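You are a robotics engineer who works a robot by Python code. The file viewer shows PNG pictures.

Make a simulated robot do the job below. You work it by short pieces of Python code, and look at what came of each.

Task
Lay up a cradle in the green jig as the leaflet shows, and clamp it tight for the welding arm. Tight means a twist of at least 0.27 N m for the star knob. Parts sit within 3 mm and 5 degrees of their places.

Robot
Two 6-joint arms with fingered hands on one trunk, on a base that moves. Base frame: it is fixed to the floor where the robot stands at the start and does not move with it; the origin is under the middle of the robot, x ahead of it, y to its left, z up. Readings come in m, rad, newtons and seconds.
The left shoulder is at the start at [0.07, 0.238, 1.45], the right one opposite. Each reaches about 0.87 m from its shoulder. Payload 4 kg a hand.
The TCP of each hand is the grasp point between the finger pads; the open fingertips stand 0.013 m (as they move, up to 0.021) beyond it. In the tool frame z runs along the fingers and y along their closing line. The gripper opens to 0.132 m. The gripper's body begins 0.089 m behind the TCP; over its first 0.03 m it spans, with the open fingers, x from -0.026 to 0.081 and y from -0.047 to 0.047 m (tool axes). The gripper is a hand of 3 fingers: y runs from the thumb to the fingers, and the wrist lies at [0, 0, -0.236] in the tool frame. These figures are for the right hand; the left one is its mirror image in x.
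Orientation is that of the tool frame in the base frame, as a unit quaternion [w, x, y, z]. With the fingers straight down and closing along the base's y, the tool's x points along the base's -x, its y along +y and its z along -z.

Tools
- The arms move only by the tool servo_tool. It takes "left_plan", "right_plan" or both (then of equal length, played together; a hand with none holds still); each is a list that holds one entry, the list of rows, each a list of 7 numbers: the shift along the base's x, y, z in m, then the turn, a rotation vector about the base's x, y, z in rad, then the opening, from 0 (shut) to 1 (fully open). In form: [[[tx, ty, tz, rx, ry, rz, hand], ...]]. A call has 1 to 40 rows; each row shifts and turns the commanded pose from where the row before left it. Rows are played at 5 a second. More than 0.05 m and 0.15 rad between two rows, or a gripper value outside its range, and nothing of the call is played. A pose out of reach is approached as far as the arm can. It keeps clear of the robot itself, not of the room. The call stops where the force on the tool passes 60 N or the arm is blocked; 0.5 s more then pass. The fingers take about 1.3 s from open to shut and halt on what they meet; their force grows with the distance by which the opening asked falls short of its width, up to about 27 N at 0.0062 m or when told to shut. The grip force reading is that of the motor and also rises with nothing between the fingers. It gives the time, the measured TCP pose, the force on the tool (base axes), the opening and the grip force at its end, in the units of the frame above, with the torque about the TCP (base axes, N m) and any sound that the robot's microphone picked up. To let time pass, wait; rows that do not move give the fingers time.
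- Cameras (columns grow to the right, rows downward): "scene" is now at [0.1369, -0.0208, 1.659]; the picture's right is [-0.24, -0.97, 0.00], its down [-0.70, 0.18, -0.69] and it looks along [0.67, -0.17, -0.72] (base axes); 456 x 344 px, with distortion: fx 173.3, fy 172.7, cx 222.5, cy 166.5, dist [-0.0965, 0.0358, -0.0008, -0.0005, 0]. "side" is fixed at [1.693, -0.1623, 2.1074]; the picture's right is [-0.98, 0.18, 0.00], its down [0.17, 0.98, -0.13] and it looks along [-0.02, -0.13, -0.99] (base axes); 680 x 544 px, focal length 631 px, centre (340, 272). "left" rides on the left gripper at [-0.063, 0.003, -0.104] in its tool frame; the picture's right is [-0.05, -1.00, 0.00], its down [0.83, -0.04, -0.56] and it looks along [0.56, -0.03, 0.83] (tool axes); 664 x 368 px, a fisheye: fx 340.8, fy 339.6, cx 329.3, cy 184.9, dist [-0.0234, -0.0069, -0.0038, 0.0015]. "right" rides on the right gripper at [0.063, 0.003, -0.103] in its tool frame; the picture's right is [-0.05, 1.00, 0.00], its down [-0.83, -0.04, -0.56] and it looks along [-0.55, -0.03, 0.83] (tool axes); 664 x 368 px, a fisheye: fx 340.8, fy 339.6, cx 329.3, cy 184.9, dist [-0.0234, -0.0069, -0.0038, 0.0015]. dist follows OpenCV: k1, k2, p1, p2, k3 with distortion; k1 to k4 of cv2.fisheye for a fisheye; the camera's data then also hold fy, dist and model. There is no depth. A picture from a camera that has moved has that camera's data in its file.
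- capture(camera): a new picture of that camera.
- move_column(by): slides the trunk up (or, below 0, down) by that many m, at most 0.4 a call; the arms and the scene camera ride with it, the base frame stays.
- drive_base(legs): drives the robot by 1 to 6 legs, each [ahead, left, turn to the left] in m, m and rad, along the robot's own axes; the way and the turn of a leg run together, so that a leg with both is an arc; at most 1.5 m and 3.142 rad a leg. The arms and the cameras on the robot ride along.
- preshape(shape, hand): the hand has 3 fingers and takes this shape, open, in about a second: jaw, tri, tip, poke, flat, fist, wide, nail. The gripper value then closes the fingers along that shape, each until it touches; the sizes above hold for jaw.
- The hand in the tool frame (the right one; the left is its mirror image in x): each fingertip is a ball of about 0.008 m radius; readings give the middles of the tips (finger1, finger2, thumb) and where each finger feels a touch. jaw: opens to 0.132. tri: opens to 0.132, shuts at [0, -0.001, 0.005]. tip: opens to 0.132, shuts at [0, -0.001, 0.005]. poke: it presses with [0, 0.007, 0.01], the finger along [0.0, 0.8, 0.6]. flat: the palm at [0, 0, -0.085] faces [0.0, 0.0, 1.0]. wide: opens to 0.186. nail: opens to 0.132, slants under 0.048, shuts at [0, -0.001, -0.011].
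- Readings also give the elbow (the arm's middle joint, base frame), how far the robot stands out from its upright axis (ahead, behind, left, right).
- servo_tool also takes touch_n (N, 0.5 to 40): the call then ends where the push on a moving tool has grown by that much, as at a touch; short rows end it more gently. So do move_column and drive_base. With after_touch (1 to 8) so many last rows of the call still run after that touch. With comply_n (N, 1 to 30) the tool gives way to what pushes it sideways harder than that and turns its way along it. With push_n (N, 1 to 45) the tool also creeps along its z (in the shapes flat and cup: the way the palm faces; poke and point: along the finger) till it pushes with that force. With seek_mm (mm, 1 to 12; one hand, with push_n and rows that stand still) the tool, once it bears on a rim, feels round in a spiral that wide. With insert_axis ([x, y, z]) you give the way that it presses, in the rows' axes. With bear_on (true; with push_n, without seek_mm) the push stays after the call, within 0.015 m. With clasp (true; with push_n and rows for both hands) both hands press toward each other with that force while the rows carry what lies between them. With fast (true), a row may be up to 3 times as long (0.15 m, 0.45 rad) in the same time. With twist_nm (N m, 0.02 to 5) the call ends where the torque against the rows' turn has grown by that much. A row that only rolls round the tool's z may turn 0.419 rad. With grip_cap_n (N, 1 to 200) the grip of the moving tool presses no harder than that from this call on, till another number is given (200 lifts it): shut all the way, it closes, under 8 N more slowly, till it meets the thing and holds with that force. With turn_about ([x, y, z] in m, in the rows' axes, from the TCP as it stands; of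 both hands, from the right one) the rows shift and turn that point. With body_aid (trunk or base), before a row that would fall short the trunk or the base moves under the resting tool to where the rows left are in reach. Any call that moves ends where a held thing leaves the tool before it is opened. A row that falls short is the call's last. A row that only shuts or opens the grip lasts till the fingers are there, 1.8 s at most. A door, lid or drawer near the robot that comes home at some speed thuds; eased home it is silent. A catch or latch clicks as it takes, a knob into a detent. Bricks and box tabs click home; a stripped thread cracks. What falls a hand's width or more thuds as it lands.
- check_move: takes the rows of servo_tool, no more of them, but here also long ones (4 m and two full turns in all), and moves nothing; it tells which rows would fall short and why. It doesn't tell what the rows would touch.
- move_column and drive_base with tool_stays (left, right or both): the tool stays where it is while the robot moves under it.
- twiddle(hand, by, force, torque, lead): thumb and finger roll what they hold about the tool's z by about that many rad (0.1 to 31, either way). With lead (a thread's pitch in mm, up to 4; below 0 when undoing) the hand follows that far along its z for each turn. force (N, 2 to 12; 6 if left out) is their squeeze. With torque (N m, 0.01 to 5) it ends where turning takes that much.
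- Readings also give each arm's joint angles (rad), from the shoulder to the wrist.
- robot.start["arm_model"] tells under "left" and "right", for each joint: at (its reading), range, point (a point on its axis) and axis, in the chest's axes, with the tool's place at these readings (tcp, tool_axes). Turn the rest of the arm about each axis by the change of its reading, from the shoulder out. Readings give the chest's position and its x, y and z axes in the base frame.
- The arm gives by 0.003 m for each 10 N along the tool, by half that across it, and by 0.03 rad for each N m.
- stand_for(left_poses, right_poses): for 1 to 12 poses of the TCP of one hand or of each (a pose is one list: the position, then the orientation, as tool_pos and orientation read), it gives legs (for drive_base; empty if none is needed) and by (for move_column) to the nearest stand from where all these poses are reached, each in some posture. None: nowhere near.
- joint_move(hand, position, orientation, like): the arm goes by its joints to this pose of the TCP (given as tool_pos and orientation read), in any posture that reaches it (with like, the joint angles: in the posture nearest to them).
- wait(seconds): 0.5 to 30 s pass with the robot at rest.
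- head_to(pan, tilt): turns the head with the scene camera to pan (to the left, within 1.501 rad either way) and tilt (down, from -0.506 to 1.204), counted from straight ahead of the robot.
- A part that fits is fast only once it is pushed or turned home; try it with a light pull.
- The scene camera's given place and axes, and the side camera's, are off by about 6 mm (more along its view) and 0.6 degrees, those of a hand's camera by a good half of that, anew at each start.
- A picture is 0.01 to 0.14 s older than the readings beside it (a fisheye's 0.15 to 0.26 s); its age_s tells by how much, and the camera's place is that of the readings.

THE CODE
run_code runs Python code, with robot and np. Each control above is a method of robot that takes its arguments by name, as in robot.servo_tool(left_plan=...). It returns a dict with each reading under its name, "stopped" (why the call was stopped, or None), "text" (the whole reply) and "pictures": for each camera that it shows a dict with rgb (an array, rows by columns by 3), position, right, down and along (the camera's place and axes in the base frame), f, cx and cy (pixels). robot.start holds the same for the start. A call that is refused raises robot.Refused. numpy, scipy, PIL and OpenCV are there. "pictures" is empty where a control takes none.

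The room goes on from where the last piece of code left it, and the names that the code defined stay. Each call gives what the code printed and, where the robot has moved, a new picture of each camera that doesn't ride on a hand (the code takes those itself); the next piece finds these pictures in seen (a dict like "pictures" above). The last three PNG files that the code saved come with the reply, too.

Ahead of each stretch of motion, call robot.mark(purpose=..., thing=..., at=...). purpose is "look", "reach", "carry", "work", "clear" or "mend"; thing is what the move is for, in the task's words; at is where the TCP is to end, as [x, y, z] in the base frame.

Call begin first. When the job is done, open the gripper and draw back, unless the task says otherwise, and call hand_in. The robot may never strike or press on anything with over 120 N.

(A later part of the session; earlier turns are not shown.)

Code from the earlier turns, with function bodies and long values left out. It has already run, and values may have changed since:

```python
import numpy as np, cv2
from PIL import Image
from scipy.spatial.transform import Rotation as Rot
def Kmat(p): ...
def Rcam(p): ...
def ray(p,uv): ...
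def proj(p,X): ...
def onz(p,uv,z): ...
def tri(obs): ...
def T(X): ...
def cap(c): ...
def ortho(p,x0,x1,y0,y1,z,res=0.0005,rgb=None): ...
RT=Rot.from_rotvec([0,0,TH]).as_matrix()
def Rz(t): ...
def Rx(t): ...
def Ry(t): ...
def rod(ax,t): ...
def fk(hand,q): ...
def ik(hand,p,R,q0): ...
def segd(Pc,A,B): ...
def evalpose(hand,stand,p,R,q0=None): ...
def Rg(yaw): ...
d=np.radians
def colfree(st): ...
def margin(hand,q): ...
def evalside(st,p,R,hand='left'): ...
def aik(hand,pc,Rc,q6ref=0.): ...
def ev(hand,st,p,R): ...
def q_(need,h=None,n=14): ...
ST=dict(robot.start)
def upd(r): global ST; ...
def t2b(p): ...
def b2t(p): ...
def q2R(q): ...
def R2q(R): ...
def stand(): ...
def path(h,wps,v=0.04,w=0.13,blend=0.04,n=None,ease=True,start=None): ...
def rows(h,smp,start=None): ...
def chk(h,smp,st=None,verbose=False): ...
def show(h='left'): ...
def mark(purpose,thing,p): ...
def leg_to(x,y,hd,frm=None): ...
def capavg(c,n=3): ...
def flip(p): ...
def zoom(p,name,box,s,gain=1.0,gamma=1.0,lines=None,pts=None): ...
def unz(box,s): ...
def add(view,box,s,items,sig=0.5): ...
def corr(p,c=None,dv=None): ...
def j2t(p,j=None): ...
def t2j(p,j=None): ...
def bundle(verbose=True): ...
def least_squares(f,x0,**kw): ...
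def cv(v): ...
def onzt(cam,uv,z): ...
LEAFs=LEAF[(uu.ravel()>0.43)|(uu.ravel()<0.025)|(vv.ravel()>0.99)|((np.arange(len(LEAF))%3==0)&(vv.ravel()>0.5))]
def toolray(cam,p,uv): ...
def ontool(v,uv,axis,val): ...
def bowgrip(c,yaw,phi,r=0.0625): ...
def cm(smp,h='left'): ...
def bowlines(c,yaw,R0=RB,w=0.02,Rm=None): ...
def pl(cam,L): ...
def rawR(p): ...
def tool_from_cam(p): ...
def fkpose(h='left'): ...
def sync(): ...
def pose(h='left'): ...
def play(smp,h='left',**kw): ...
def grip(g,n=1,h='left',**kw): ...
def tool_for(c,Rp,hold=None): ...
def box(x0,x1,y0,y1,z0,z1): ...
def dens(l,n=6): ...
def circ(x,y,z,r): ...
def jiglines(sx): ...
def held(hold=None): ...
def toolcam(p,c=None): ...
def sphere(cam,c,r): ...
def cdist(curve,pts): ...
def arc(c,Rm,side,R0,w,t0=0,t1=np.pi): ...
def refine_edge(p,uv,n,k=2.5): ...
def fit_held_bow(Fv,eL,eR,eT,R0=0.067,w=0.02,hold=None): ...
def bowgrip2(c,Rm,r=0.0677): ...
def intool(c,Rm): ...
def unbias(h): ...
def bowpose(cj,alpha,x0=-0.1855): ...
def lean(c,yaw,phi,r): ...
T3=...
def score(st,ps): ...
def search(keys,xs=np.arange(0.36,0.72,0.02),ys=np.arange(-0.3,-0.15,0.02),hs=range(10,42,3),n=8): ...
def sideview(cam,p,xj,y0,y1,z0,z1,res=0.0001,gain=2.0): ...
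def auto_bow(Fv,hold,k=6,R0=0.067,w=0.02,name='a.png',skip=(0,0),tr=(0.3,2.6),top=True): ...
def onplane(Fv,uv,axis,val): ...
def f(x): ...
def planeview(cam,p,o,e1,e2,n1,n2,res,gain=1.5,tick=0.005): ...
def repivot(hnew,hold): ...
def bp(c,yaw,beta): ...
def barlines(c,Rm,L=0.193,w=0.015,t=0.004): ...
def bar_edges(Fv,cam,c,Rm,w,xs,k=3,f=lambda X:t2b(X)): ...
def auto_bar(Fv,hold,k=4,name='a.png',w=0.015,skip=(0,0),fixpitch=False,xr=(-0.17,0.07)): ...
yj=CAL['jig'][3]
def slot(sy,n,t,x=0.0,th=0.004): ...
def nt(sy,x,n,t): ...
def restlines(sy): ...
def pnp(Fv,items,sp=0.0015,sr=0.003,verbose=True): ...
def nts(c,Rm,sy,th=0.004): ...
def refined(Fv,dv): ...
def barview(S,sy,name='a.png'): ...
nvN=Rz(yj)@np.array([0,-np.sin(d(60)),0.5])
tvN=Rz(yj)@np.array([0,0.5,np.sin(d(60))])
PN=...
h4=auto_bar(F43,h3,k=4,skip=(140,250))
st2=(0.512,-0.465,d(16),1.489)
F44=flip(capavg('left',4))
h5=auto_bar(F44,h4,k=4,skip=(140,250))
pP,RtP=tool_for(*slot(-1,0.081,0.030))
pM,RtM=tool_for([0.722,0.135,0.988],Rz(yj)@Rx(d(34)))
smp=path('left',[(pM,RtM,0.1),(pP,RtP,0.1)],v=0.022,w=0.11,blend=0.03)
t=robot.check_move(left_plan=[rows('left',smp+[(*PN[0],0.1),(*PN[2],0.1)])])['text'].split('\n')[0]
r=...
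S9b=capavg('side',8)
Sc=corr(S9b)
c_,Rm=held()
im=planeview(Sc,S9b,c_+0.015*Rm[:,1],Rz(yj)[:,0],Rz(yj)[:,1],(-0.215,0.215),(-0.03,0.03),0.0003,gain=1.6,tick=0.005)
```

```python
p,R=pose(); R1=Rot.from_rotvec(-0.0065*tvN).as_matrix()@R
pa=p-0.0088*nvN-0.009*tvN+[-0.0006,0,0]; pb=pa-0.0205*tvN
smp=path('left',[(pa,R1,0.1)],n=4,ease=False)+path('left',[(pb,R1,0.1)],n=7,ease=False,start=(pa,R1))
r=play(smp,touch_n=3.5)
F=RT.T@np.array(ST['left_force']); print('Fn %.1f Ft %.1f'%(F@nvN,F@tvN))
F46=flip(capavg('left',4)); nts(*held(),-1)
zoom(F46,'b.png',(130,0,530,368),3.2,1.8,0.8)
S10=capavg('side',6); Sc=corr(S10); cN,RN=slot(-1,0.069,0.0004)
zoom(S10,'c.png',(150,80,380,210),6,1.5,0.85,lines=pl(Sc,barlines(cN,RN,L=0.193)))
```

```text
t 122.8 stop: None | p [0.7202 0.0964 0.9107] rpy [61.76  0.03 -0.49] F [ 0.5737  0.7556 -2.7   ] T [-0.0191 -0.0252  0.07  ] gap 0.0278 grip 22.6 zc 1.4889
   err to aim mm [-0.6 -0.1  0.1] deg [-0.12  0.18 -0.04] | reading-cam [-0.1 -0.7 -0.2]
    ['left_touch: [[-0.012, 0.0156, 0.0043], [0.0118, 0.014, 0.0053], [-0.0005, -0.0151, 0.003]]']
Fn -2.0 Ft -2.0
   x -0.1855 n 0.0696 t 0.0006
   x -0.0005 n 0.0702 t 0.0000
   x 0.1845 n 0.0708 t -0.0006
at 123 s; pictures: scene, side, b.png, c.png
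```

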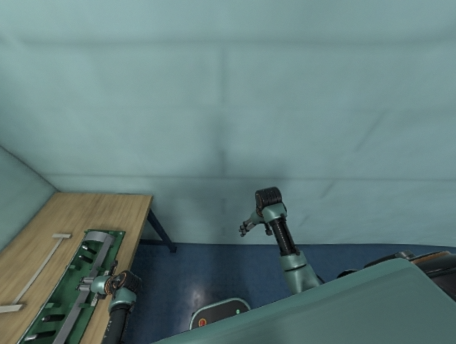

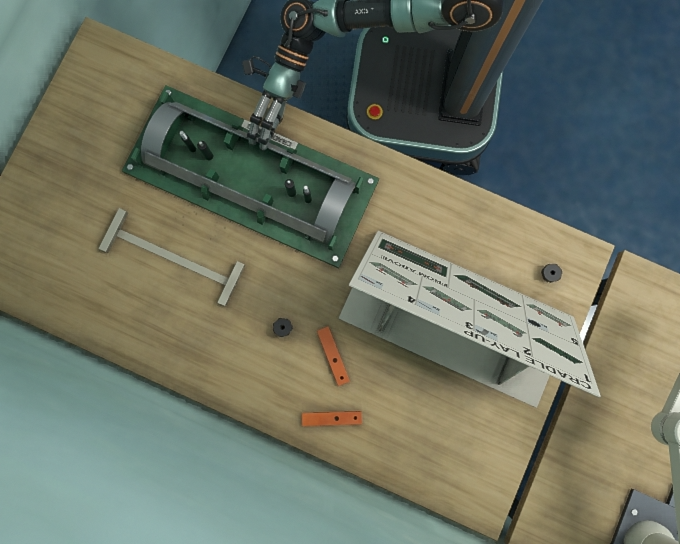

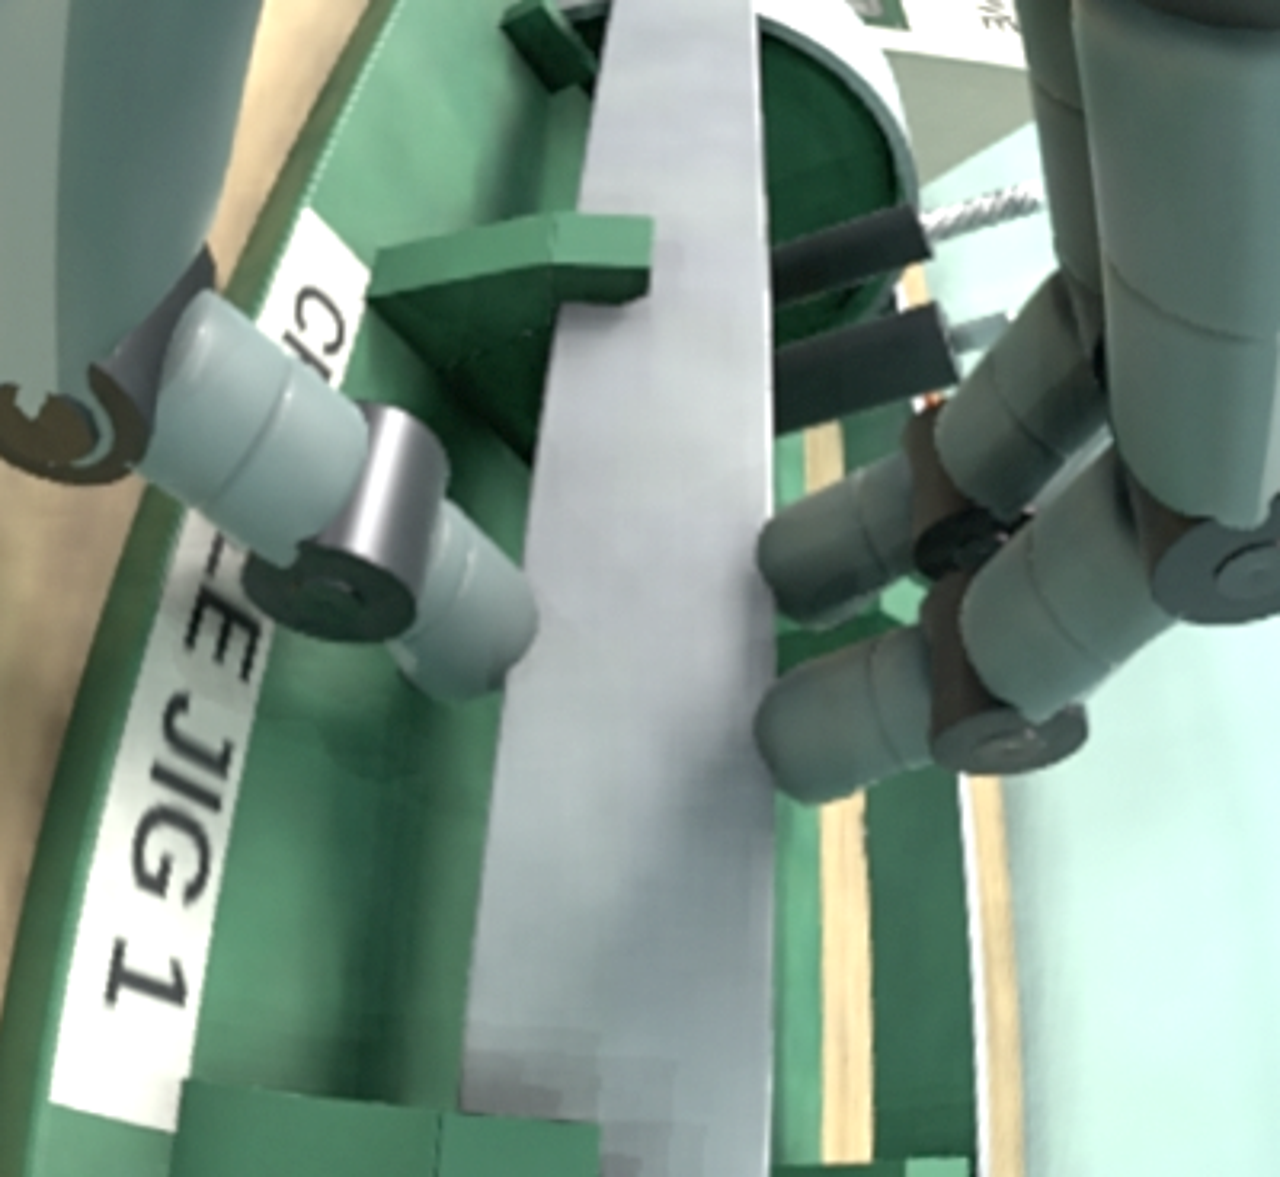

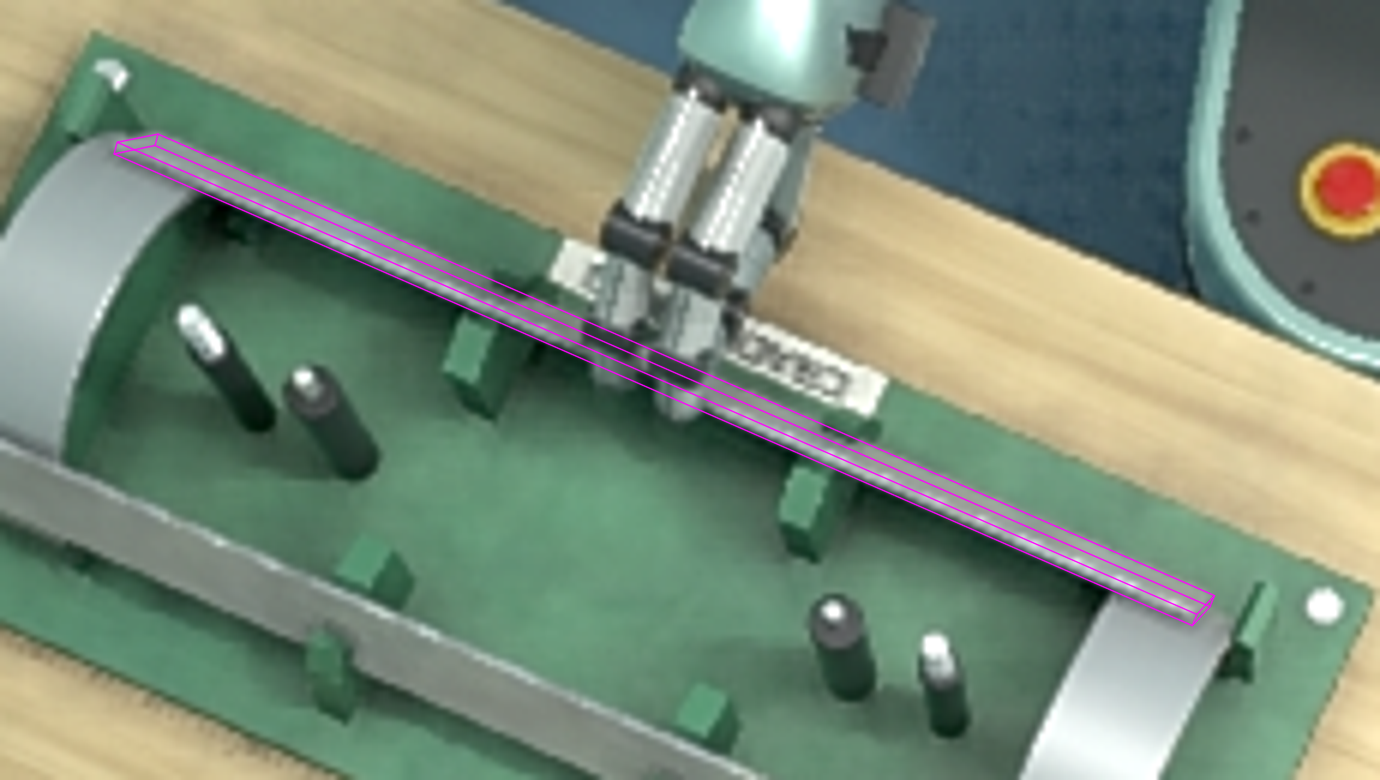

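```python
def barview2(S,sy,name='a.png'):
    Sc=corr(S); c,Rm=slot(sy,0.0685,0.0154,th=0); out=[]
    for x0,x1 in((-0.225,-0.155),(0.155,0.225)):
        im=planeview(Sc,S,c,Rm[:,0],Rz(yj)[:,1],(x0,x1),(-0.025,0.025),0.00011,gain=1.5,tick=1)
        for xx in(-0.193,0.193):
            X=int((xx-x0)/0.00011); cv2.line(im,(X,0),(X,170),(255,0,255),1); cv2.line(im,(X,290),(X,640),(255,0,255),1)
        out.append(im)
    Image.fromarray(np.concatenate([o[:450] for o in out],1)).save(name)
barview2(S10,-1); barview2(S10,1,'b.png')
```

```text
at 123 s; pictures: a.png, b.png
```

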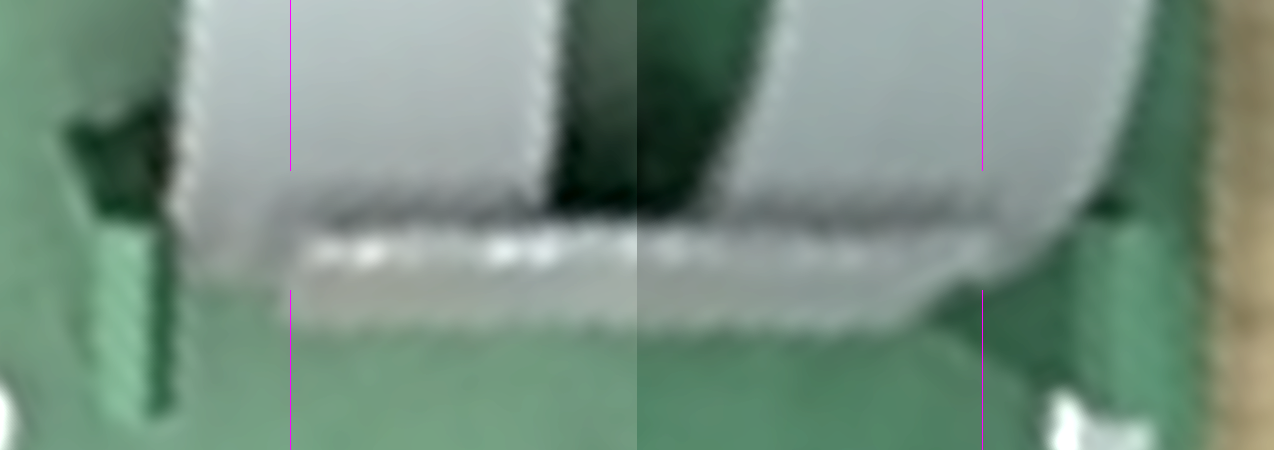

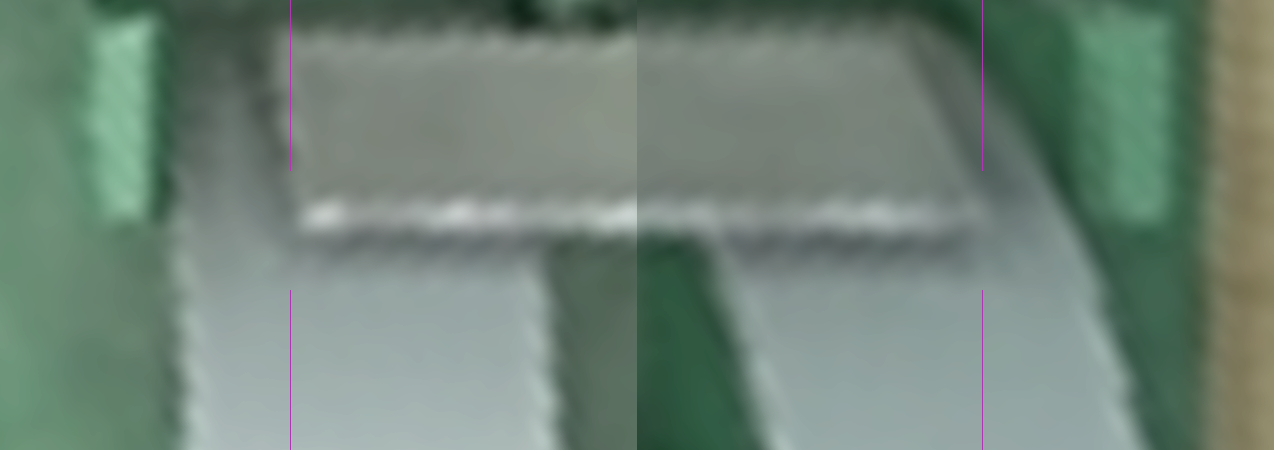

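```python
p,R=pose(); p1=p-0.0008*tvN+[-0.0007,0,0]
mark('clear','rear bar',p+0.025*nvN)
smp=[(p1,R,0.1),(p1,R,0.26),(p1+0.002*nvN+0.001*tvN,R,0.29),(p1+0.011*nvN+0.003*tvN,R,0.30),(p1+0.026*nvN+0.007*tvN,Rx(-d(2))@R,0.30)]
chk('left',smp); r=play(smp)
F47=flip(capavg('left',3)); zoom(F47,'a.png',(130,0,530,368),3.2,1.6,0.8)
S11=capavg('side',6); barview2(S11,-1,'b.png')
for k,v in T3.items(): print(k,[(np.round(p_,3).tolist(),round(float(np.degrees(np.arctan2(-R_[0,1],R_[1,1]))))) for p_,R_ in v])
```

```text
left rows 5 min margin 0.46 min leaflet clearance 0.275 q6 1.72 1.81 max dq 0.09
t 124.8 stop: None | p [0.7179 0.0774 0.9287] rpy [59.7  -0.05 -0.54] F [ 0.6082  0.1735 -0.1   ] T [0.0248 0.0169 0.    ] gap 0.0392 grip 0.2 zc 1.4889
   err to aim mm [-1.7  0.4 -0.3] deg [-0.05 -0.06 -0.05] | reading-cam [ 1.1 -1.1  0.7]
bow2 [([0.632, 0.505, 0.927], 6), ([0.632, 0.505, 0.987], 6)]
fR [([0.906, 0.18, 0.931], -90), ([0.906, 0.18, 1.006], -90), ([0.906, 0.159, 0.954], -90)]
bars [([0.783, 0.35, 0.878], 0), ([0.795, 0.405, 0.878], 0), ([0.79, 0.35, 0.96], 0), ([0.72, 0.22, 0.915], 0), ([0.72, 0.23, 0.96], 0)]
strap1 [([0.417, 0.42, 0.874], 0), ([0.417, 0.42, 0.905], 0)]
strap2 [([0.37, 0.53, 0.874], 0), ([0.37, 0.53, 0.91], 0)]
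knob2 [([0.53, 0.411, 0.88], 0), ([0.53, 0.411, 0.92], 0)]
sL [([0.58, 0.16, 0.945], 0), ([0.58, 0.16, 1.0], 0)]
sR [([0.86, 0.162, 0.945], 0), ([0.86, 0.162, 1.0], 0)]
at 125 s; pictures: scene, side, a.png, b.png
```

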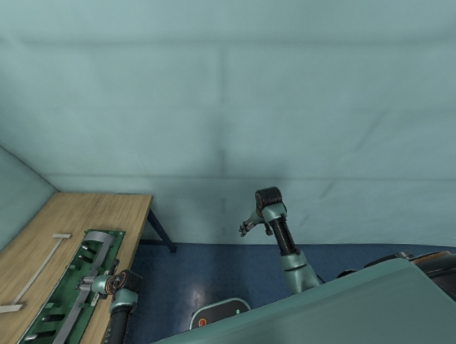

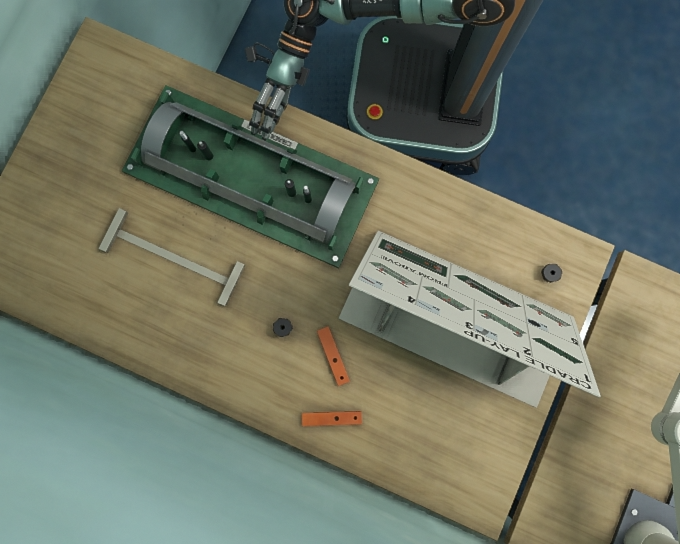

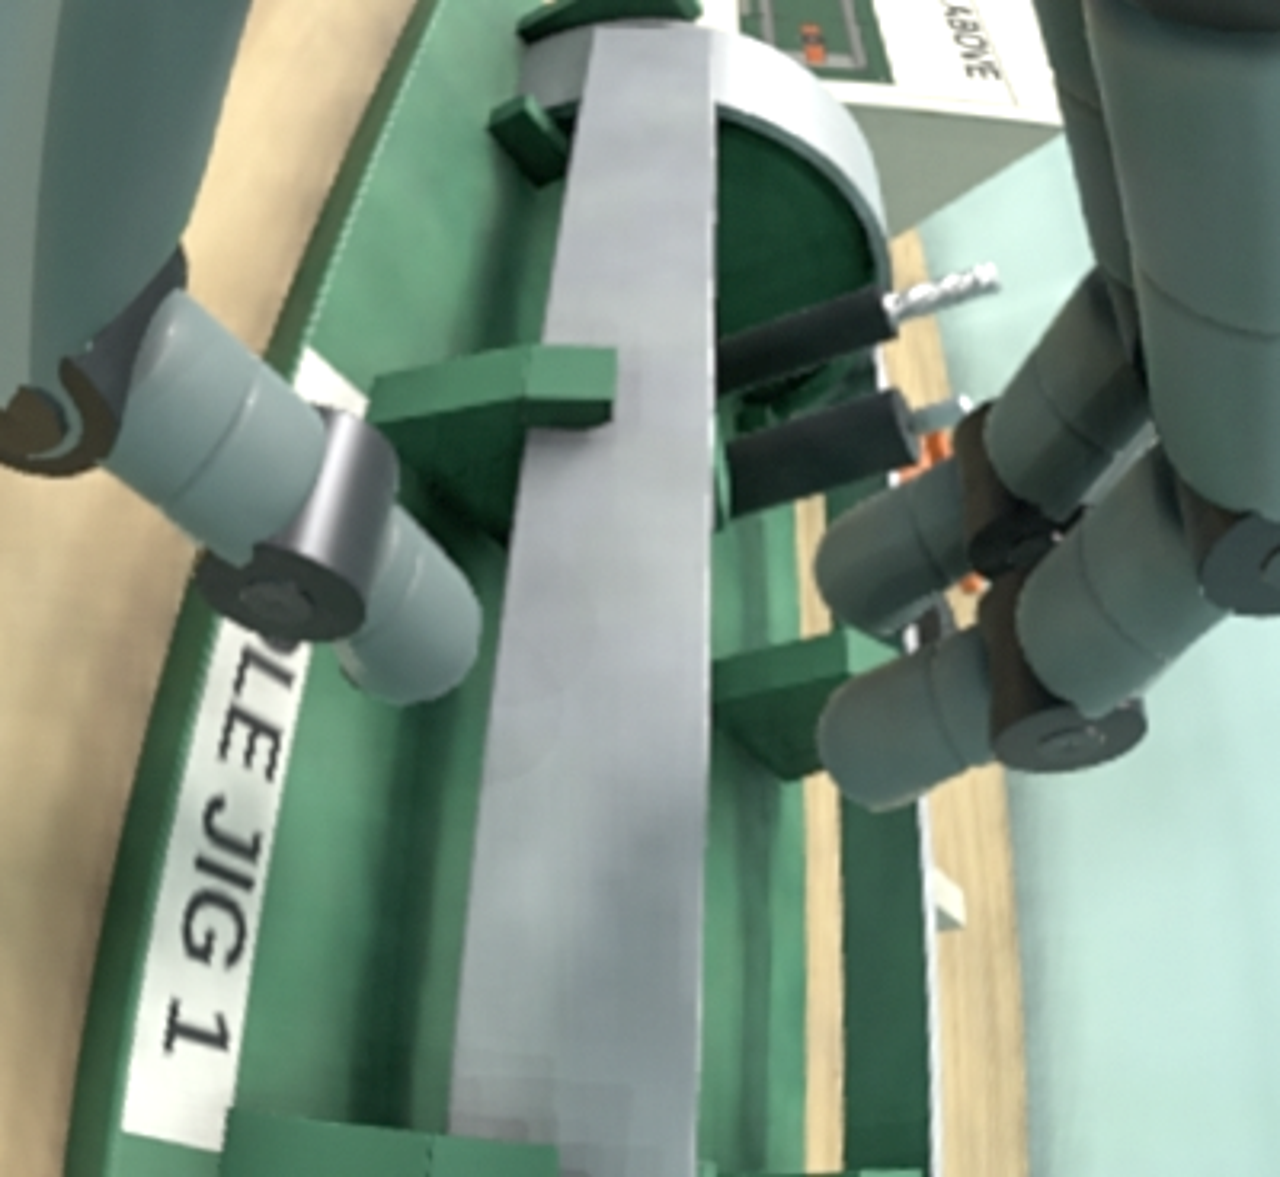

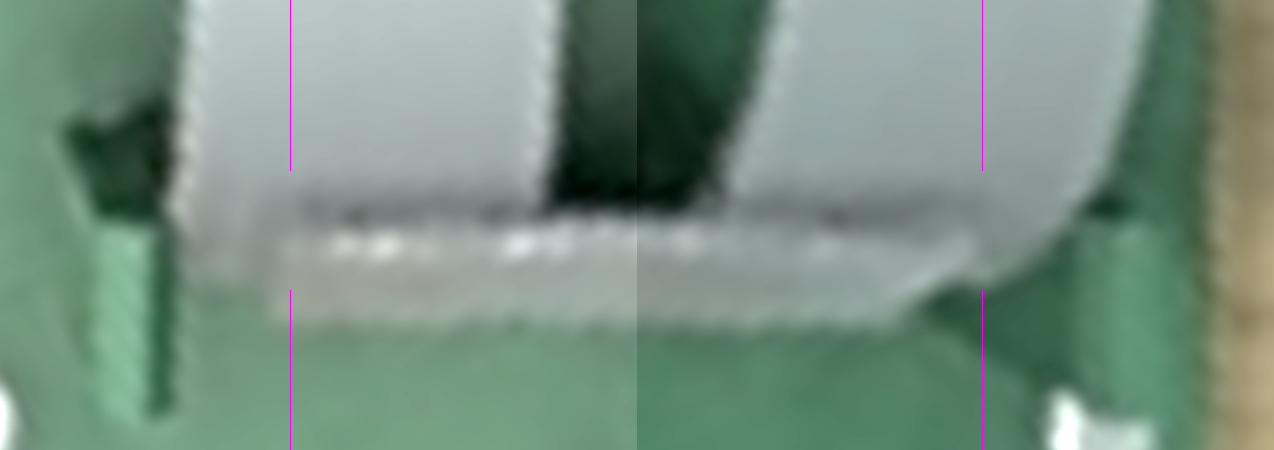

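```python
R0=Rg(0)
T3['strap1']=[([0.42,0.418,0.875],R0),([0.42,0.418,0.91],R0)]
T3['strap2']=[([0.373,0.529,0.875],R0),([0.373,0.529,0.905],R0)]
T3['tr']=[([0.47,0.46,0.92],R0),([0.53,0.40,0.94],R0),([0.58,0.29,0.99],R0)]
T3['sL']=[([0.582,0.16,0.95],R0),([0.582,0.16,1.0],R0)]
T3['sR']=[([0.86,0.162,0.95],R0),([0.86,0.162,1.0],R0)]
res=[]
for x in np.arange(0.32,0.56,0.02):
  for y in np.arange(-0.28,-0.15,0.01):
    for hd in range(4,40,3):
      st=(x,y,d(hd),1.489)
      if not colfree(st): continue
      rr={k:[ev('left',st,*q) for q in T3[k]] for k in('strap1','strap2','tr','sL','sR','knob2')}
      al=[r for v in rr.values() for r in v]
      if any(r is None for r in al): continue
      mg=min(r[0] for r in al); cl=min(r[1] for r in al); q1=min(r[2][1] for r in al)
      res.append((round(min(mg/0.1,cl/0.03,(q1+0.12)/0.08),2),round(x,2),round(y,2),hd,round(mg,2),round(cl,3),round(q1,2)))
res.sort(reverse=True); [print([float(v) for v in o]) for o in res[:14]]
print(np.array(LEAFs).min(0),np.array(LEAFs).max(0),np.array(LEAFs).shape)
```

```text
[1.06, 0.36, -0.2, 10.0, 0.13, 0.032, 0.06]
[1.05, 0.34, -0.22, 7.0, 0.14, 0.032, 0.15]
[1.01, 0.4, -0.21, 13.0, 0.12, 0.03, 0.04]
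[1.01, 0.38, -0.18, 13.0, 0.14, 0.03, -0.04]
[0.97, 0.36, -0.21, 10.0, 0.16, 0.029, 0.08]
[0.95, 0.44, -0.22, 16.0, 0.12, 0.029, 0.03]
[0.93, 0.38, -0.19, 13.0, 0.16, 0.028, -0.01]
[0.92, 0.4, -0.22, 13.0, 0.15, 0.028, 0.06]
[0.92, 0.38, -0.22, 10.0, 0.09, 0.033, 0.11]
[0.88, 0.42, -0.2, 16.0, 0.15, 0.027, -0.04]
[0.88, 0.36, -0.22, 10.0, 0.19, 0.026, 0.1]
[0.85, 0.38, -0.2, 13.0, 0.19, 0.026, 0.01]
[0.83, 0.4, -0.2, 13.0, 0.08, 0.033, 0.02]
[0.83, 0.4, -0.23, 13.0, 0.09, 0.025, 0.08]
[0.019 0.157 0.866] [0.439 0.309 1.129] (292, 3)
at 125 s; pictures: none, as the robot has not moved
```

```python
def ev2(st,p,R):
    x,y,hd,zc=st; Rb=Rz(hd); o=np.array([x,y,zc])+Rb@[0.003,0.003,0]; p=np.array(p,float)
    r=aik('left',Rb.T@(p-o),Rb.T@R)
    if r is None: return None
    q,S,el,wr,fa=r; S=Rb@S+o;el=Rb@el+o;wr=Rb@wr+o;fa=Rb@fa
    return 'q %s el %s upper %.3f fore1 %.3f fore2 %.3f hand %.3f'%(q.round(2),el.round(2),segd(LEAFs,S,el),segd(LEAFs,wr+0.32*fa,wr+0.15*fa),segd(LEAFs,wr+0.15*fa,wr),segd(LEAFs,wr,p-0.09*R[:,2]))
for st in[(0.40,-0.21,d(13),1.489),(0.36,-0.205,d(10),1.489)]:
    print(st)
    for k in('strap1','strap2','tr','sL','sR','knob2'):
        for q in T3[k]: print('  ',k,q[0],ev2(st,*q))
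```

```text
(0.4, -0.21, np.float64(0.22689280275926285), 1.489)
   strap1 [0.42, 0.418, 0.875] q [-0.78  1.06  0.    1.34  1.29 -0.7   1.04] el [0.26 0.29 1.36] upper 0.229 fore1 0.114 fore2 0.093 hand 0.110
   strap1 [0.42, 0.418, 0.91] q [-1.04  1.31  0.    1.48  1.47 -0.52  1.16] el [0.29 0.33 1.42] upper 0.293 fore1 0.168 fore2 0.110 hand 0.109
   strap2 [0.373, 0.529, 0.875] q [-0.38  0.98  0.    0.68  1.52 -0.88  0.35] el [0.32 0.29 1.31] upper 0.185 fore1 0.132 fore2 0.136 hand 0.221
   strap2 [0.373, 0.529, 0.905] q [-0.59  1.1   0.    0.87  1.67 -0.83  0.46] el [0.29 0.31 1.35] upper 0.222 fore1 0.165 fore2 0.165 hand 0.220
   tr [0.47, 0.46, 0.92] q [-0.7   1.19  0.    1.32  1.41 -0.8   1.02] el [0.29 0.32 1.38] upper 0.250 fore1 0.162 fore2 0.146 hand 0.154
   tr [0.53, 0.4, 0.94] q [-0.66  1.2   0.    1.57  1.19 -0.91  1.35] el [0.3  0.32 1.38] upper 0.249 fore1 0.154 fore2 0.125 hand 0.129
   tr [0.58, 0.29, 0.99] q [-0.63  1.18  0.    1.98  0.97 -1.14  1.76] el [0.3  0.32 1.37] upper 0.245 fore1 0.161 fore2 0.148 hand 0.141
   sL [0.582, 0.16, 0.95] q [-0.52  0.44  0.    2.1   0.38 -1.54  1.56] el [0.27 0.15 1.22] upper 0.188 fore1 0.161 fore2 0.161 hand 0.166
   sL [0.582, 0.16, 1.0] q [-0.53  0.58  0.    2.25  0.49 -1.63  1.7 ] el [0.27 0.19 1.24] upper 0.168 fore1 0.140 fore2 0.163 hand 0.180
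   sR [0.86, 0.162, 0.95] q [ 0.38  0.04  0.    1.23  0.04 -1.61  1.33] el [0.55 0.09 1.2 ] upper 0.257 fore1 0.242 fore2 0.331 hand 0.429
   sR [0.86, 0.162, 1.0] q [ 0.38  0.04  0.    1.38  0.04 -1.76  1.34] el [0.55 0.09 1.2 ] upper 0.257 fore1 0.243 fore2 0.340 hand 0.435
   knob2 (0.53, 0.411, 0.88) q [-0.41  0.9   0.    1.32  1.01 -1.02  1.11] el [0.31 0.27 1.3 ] upper 0.170 fore1 0.080 fore2 0.076 hand 0.137
   knob2 (0.53, 0.411, 0.92) q [-0.54  1.07  0.    1.47  1.13 -0.98  1.24] el [0.3  0.3  1.34] upper 0.214 fore1 0.127 fore2 0.111 hand 0.137
(0.36, -0.205, np.float64(0.17453292519943295), 1.489)
   strap1 [0.42, 0.418, 0.875] q [-0.76  1.06  0.    1.35  1.26 -0.72  1.11] el [0.25 0.3  1.35] upper 0.225 fore1 0.115 fore2 0.095 hand 0.110
   strap1 [0.42, 0.418, 0.91] q [-1.01  1.3   0.    1.49  1.43 -0.55  1.24] el [0.28 0.34 1.42] upper 0.290 fore1 0.168 fore2 0.110 hand 0.109
   strap2 [0.373, 0.529, 0.875] q [-0.42  0.99  0.    0.73  1.53 -0.87  0.44] el [0.3  0.3  1.32] upper 0.188 fore1 0.138 fore2 0.141 hand 0.221
   strap2 [0.373, 0.529, 0.905] q [-0.63  1.11  0.    0.91  1.67 -0.81  0.54] el [0.28 0.32 1.36] upper 0.227 fore1 0.171 fore2 0.171 hand 0.220
   tr [0.47, 0.46, 0.92] q [-0.67  1.18  0.    1.32  1.39 -0.83  1.07] el [0.28 0.33 1.37] upper 0.246 fore1 0.162 fore2 0.147 hand 0.154
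   tr [0.53, 0.4, 0.94] q [-0.61  1.16  0.    1.55  1.17 -0.96  1.38] el [0.29 0.33 1.37] upper 0.238 fore1 0.149 fore2 0.123 hand 0.129
   tr [0.58, 0.29, 0.99] q [-0.54  1.1   0.    1.94  0.95 -1.23  1.74] el [0.29 0.32 1.35] upper 0.220 fore1 0.148 fore2 0.140 hand 0.141
   sL [0.582, 0.16, 0.95] q [-0.45  0.42  0.    2.06  0.37 -1.58  1.59] el [0.27 0.15 1.21] upper 0.175 fore1 0.153 fore2 0.155 hand 0.166
   sL [0.582, 0.16, 1.0] q [-0.45  0.54  0.    2.2   0.48 -1.68  1.71] el [0.27 0.19 1.23] upper 0.156 fore1 0.129 fore2 0.158 hand 0.180
   sR [0.86, 0.162, 0.95] q [ 0.47  0.07  0.    1.09  0.06 -1.56  1.36] el [0.55 0.1  1.22] upper 0.256 fore1 0.240 fore2 0.330 hand 0.429
   sR [0.86, 0.162, 1.0] q [ 0.47  0.08  0.    1.25  0.07 -1.72  1.37] el [0.55 0.1  1.22] upper 0.253 fore1 0.238 fore2 0.338 hand 0.435
   knob2 (0.53, 0.411, 0.88) q [-0.37  0.89  0.    1.3   1.   -1.04  1.15] el [0.3  0.28 1.29] upper 0.163 fore1 0.080 fore2 0.077 hand 0.137
   knob2 (0.53, 0.411, 0.92) q [-0.5   1.05  0.    1.45  1.11 -1.01  1.27] el [0.29 0.31 1.33] upper 0.205 fore1 0.125 fore2 0.111 hand 0.137
at 125 s; pictures: none, as the robot has not moved
```

```python
st1=stand(); st3=(0.36,-0.21,d(10),st1[3])
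def ride(p,R,sa,sb):
    Ra=Rz(sb[2]-sa[2]); return np.array([sb[0],sb[1],0])+Ra@(np.array(p)-[sa[0],sa[1],0]),Ra@R
pU=np.array([0.715,0.075,0.998]); RU=Rg(d(18))
print(ride(pU,RU,st1,st3)[0])
for u_ in np.linspace(0,1,6):
    s_=tuple(np.array(st1)*(1-u_)+np.array(st3)*u_); q=ride(pU,RU,st1,s_); print(q[0].round(3),ev2(s_,*q),colfree(s_))
p,R=pose()
smp=path('left',[(p+[0,-0.012,0.022],Rx(-d(14))@R,0.3),(pU,RU,0.3)],v=0.03,w=0.14,blend=0.02)
chk('left',smp); cm(smp)
for p_,R_,g in smp: print(t2j(p_+R_@[0,0.028,0.005]).round(3),t2j(p_+R_@[0,-0.029,0.005]).round(3))
```

```text
[0.6187 0.2997 0.998 ]
[0.715 0.075 0.998] q [-0.33  0.96  0.    1.84  0.9  -1.4   1.83] el [0.41 0.03 1.31] upper 0.327 fore1 0.291 fore2 0.304 hand 0.331 True
[0.696 0.12  0.998] q [-0.33  0.96  0.    1.84  0.9  -1.4   1.83] el [0.39 0.09 1.31] upper 0.284 fore1 0.246 fore2 0.258 hand 0.294 True
[0.677 0.166 0.998] q [-0.33  0.96  0.    1.84  0.9  -1.4   1.83] el [0.37 0.14 1.31] upper 0.246 fore1 0.206 fore2 0.215 hand 0.259 True
[0.658 0.211 0.998] q [-0.33  0.96  0.    1.84  0.9  -1.4   1.83] el [0.35 0.19 1.31] upper 0.213 fore1 0.171 fore2 0.178 hand 0.228 True
[0.638 0.255 0.998] q [-0.33  0.96  0.    1.84  0.9  -1.4   1.83] el [0.33 0.24 1.31] upper 0.189 fore1 0.146 fore2 0.149 hand 0.201 True
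[0.619 0.3   0.998] q [-0.33  0.96  0.    1.84  0.9  -1.4   1.83] el [0.31 0.29 1.31] upper 0.177 fore1 0.134 fore2 0.135 hand 0.180 True
left rows 10 min margin 0.45 min leaflet clearance 0.241 q6 1.48 1.83 max dq 0.25
every row is in reach
[-0.003 -0.067  0.082] [-0.003 -0.099  0.035]
[-0.003 -0.07   0.09 ] [-0.004 -0.107  0.046]
[-0.004 -0.071  0.097] [-0.003 -0.113  0.058]
[-0.006 -0.068  0.101] [-0.002 -0.114  0.068]
[-0.008 -0.065  0.105] [-0.001 -0.115  0.078]
[-0.01  -0.063  0.109] [-0.    -0.115  0.089]
[-0.011 -0.061  0.113] [ 0.001 -0.115  0.099]
[-0.013 -0.06   0.117] [ 0.002 -0.115  0.11 ]
[-0.014 -0.059  0.119] [ 0.002 -0.114  0.117]
[-0.015 -0.059  0.12 ] [ 0.003 -0.114  0.12 ]
at 125 s; pictures: scene, side
```

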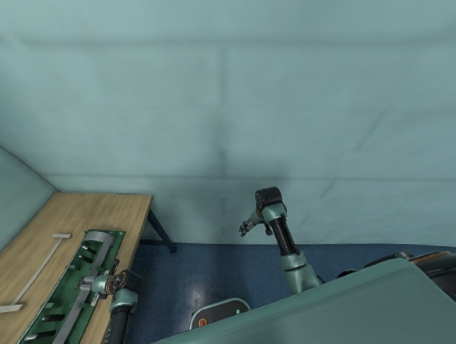

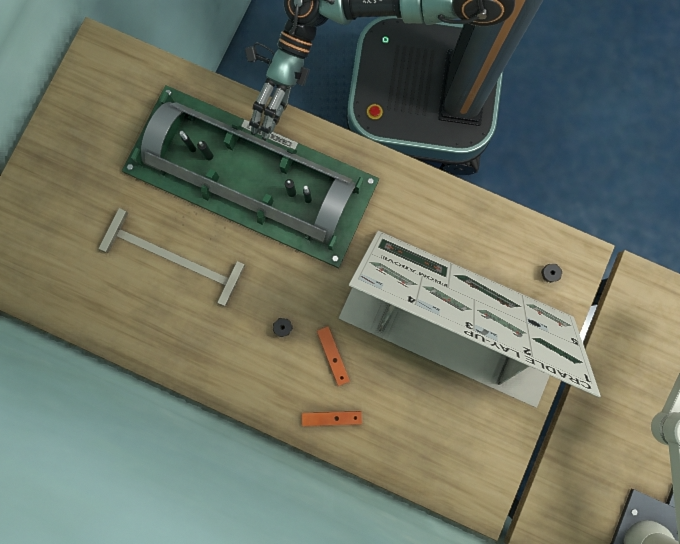

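```python
dir2=np.array([0.3632-0.3309,0.5245-0.5085,0]); dir2/=np.linalg.norm(dir2); y2=np.arctan2(dir2[1],dir2[0])
g2=np.array([0.3632,0.5245,0.8745])+0.0105*dir2; print(np.degrees(y2),g2)
mark('reach','orange strap',g2)
r=play(smp)
r=upd(robot.drive_base(legs=[leg_to(*st3[:3])])); sync(); show(); print(stand())
F48=flip(capavg('left',4)); zoom(F48,'a.png',(0,0,664,368),2.2,1.3,0.9)
```

```text
26.35179243666219 [0.3726 0.5292 0.8745]
t 127.9 stop: None | p [0.7172 0.0733 0.9972] rpy [ 0.3  -0.02 18.1 ] F [ 0.3647 -0.3563  0.4   ] T [-0.0248 -0.0169 -0.01  ] gap 0.0396 grip 0.1 zc 1.4886
   err to aim mm [ 2.2 -1.7 -0.8] deg [0.29 0.07 0.1 ] | reading-cam [0.2 0.4 0.5]
t 130.5 stop: None | p [0.6206 0.3008 0.9974] rpy [ 0.24 -0.04 11.82] F [-0.187  -0.6124 -0.2   ] T [-0.0222 -0.003   0.01  ] gap 0.0396 grip 0.1 zc 1.4896
(np.float64(0.3587736452061669), np.float64(-0.20983262790294047), np.float64(0.16967560249650554), 1.4896)
at 130 s; pictures: scene, side, a.png
```

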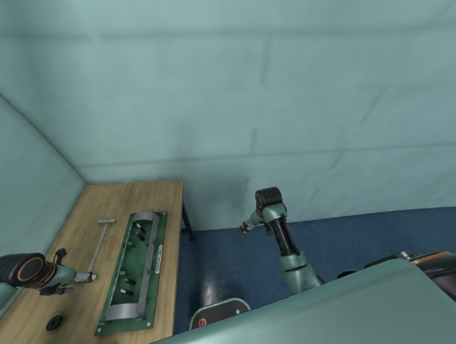

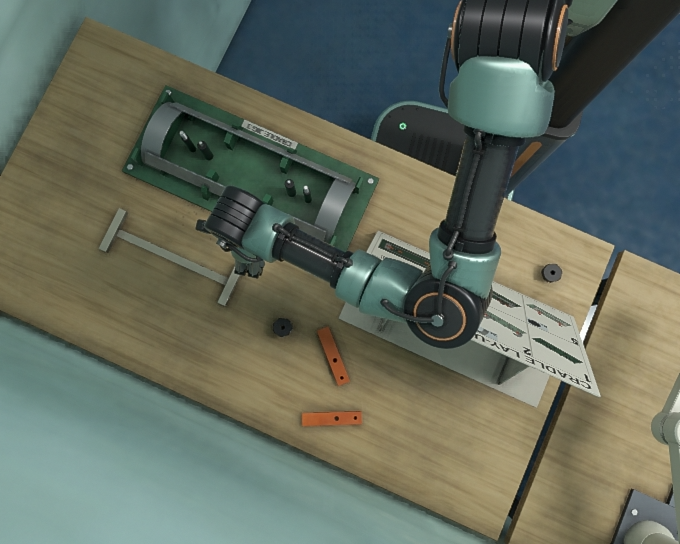

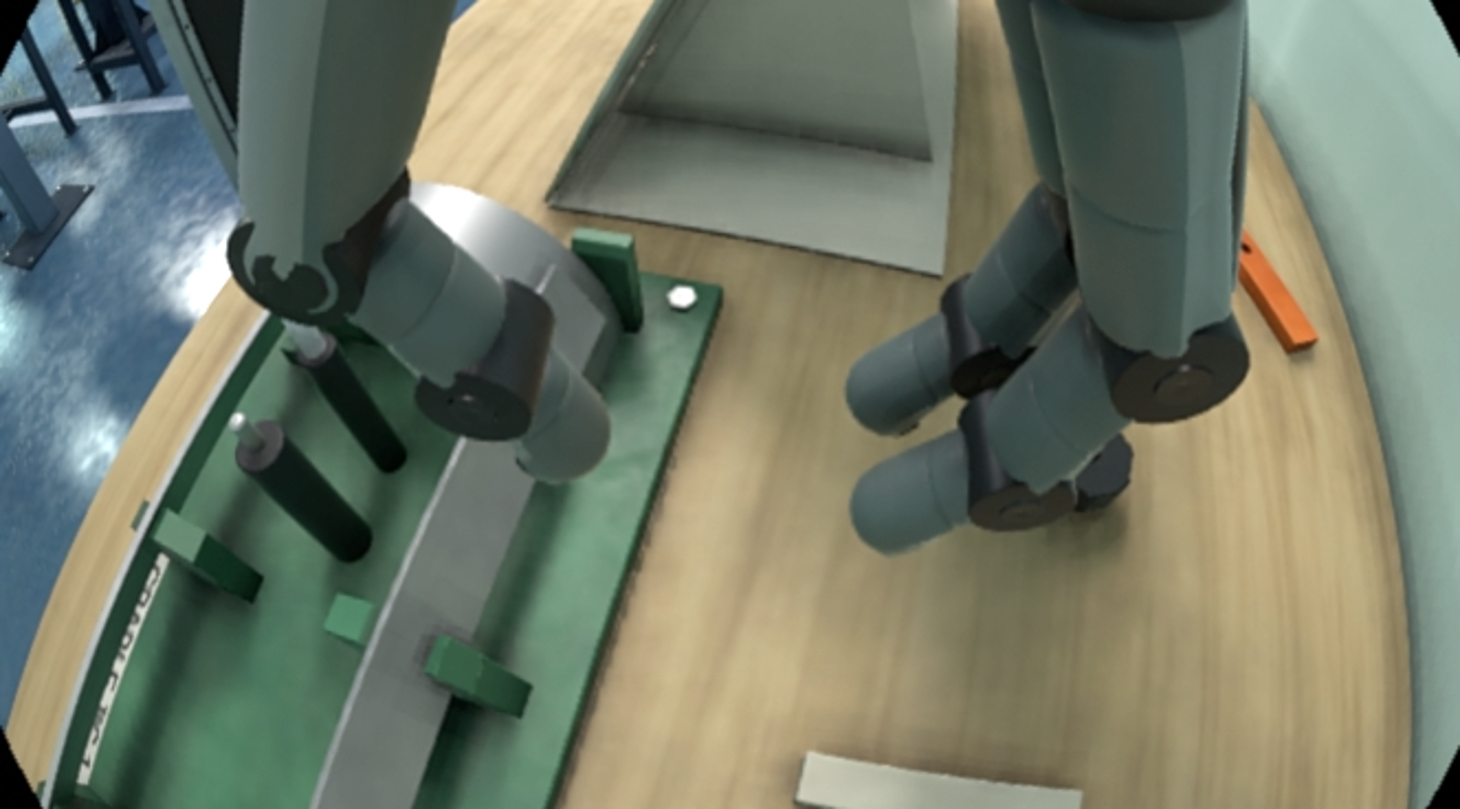

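```python
R2g=Rg(y2)@Rx(-d(1.2))
smp=path('left',[([0.53,0.43,0.928],Rg(d(19)),0.3),([0.44,0.50,0.908],Rg(d(24)),0.3),(g2+[0,0,0.025],R2g,0.3)],v=0.036,w=0.14,blend=0.04)
chk('left',smp,verbose=True); cm(smp)
```

```text
[0.613 0.312 0.992] mg 0.66 cl 0.085 [-0.36  0.99  0.    1.81  0.93 -1.35  1.82]
[0.599 0.332 0.981] mg 0.74 cl 0.087 [-0.41  1.04  0.    1.75  0.98 -1.26  1.8 ]
[0.582 0.356 0.968] mg 0.69 cl 0.089 [-0.46  1.08  0.    1.68  1.04 -1.17  1.76]
[0.565 0.38  0.955] mg 0.66 cl 0.088 [-0.49  1.1   0.    1.59  1.09 -1.09  1.71]
[0.548 0.404 0.942] mg 0.66 cl 0.086 [-0.5   1.1   0.    1.5   1.14 -1.04  1.63]
[0.529 0.427 0.931] mg 0.65 cl 0.088 [-0.51  1.1   0.    1.4   1.19 -1.    1.55]
[0.506 0.448 0.923] mg 0.62 cl 0.095 [-0.53  1.11  0.    1.32  1.26 -0.95  1.47]
[0.481 0.468 0.917] mg 0.60 cl 0.102 [-0.55  1.12  0.    1.23  1.34 -0.9   1.39]
[0.456 0.487 0.912] mg 0.59 cl 0.106 [-0.56  1.11  0.    1.14  1.42 -0.88  1.29]
[0.429 0.504 0.907] mg 0.58 cl 0.109 [-0.57  1.1   0.    1.05  1.49 -0.85  1.19]
[0.4   0.517 0.903] mg 0.57 cl 0.111 [-0.58  1.1   0.    0.97  1.56 -0.83  1.1 ]
[0.381 0.525 0.901] mg 0.57 cl 0.112 [-0.59  1.09  0.    0.91  1.6  -0.82  1.04]
[0.373 0.529 0.9  ] mg 0.57 cl 0.111 [-0.58  1.08  0.    0.88  1.62 -0.82  1.01]
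left rows 13 min margin 0.57 min leaflet clearance 0.085 q6 1.01 1.82 max dq 0.1
every row is in reach
at 130 s; pictures: scene, side
```

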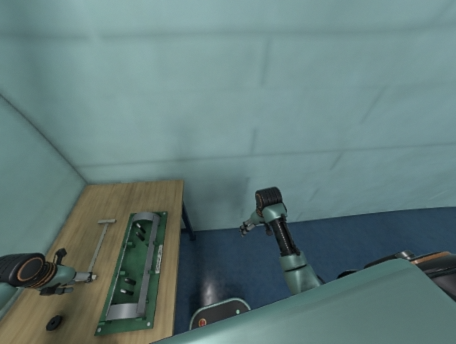

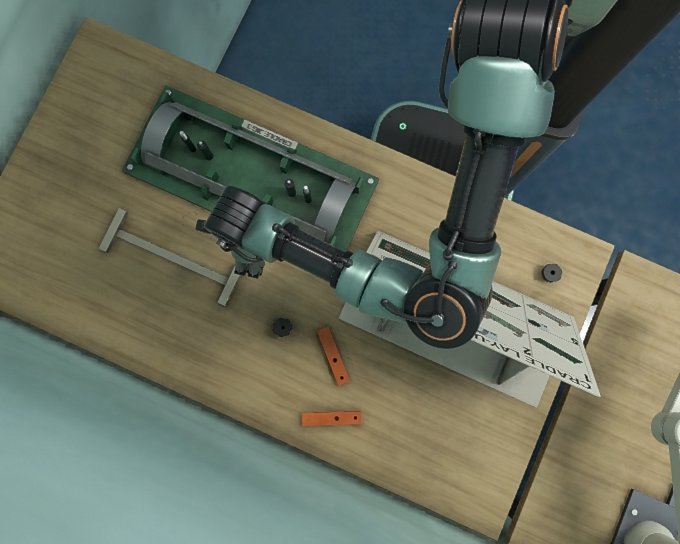

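```python
print(onzt(Sc,[(2,313),(250,428),(497,541)],0.862))
r=play(smp)
F49=flip(capavg('left',5)); cam=corr(F49)
def straplines(c,Rm,th=0.010):
    """c: centre of the stud hole on the top face; Rm x toward the nose"""
    L=[dens(l,8) for l in box(-0.048,0.067,-0.0115,0.0115,-th,0)]+[circ(0,0,0,0.005),circ(-0.036,0,0,0.004)]
    return [l@Rm.T+c for l in L]
zoom(F49,'a.png',(180,30,480,368),3.6,1.2,0.9)
zoom(F49,'b.png',(180,30,480,368),3.6,1.2,0.9,lines=pl(cam,straplines(np.array([0.3632,0.5245,0.8714]),Rz(y2))))
```

```text
[[ 1.0442  0.6157  0.862 ]
 [ 0.5053  0.6115  0.862 ]
 [-0.0056  0.6049  0.862 ]]
t 134.1 stop: None | p [0.3732 0.5273 0.8985] rpy [ 0.98 -0.17 26.12] F [-0.2738 -0.3083  0.6   ] T [ 0.0113 -0.0165  0.    ] gap 0.0396 grip 0.0 zc 1.4892
   err to aim mm [ 0.6 -1.9 -1. ] deg [-0.13 -0.25 -0.24] | reading-cam [ 0.1 -1.6  0.5]
at 134 s; pictures: scene, side, a.png, b.png
```

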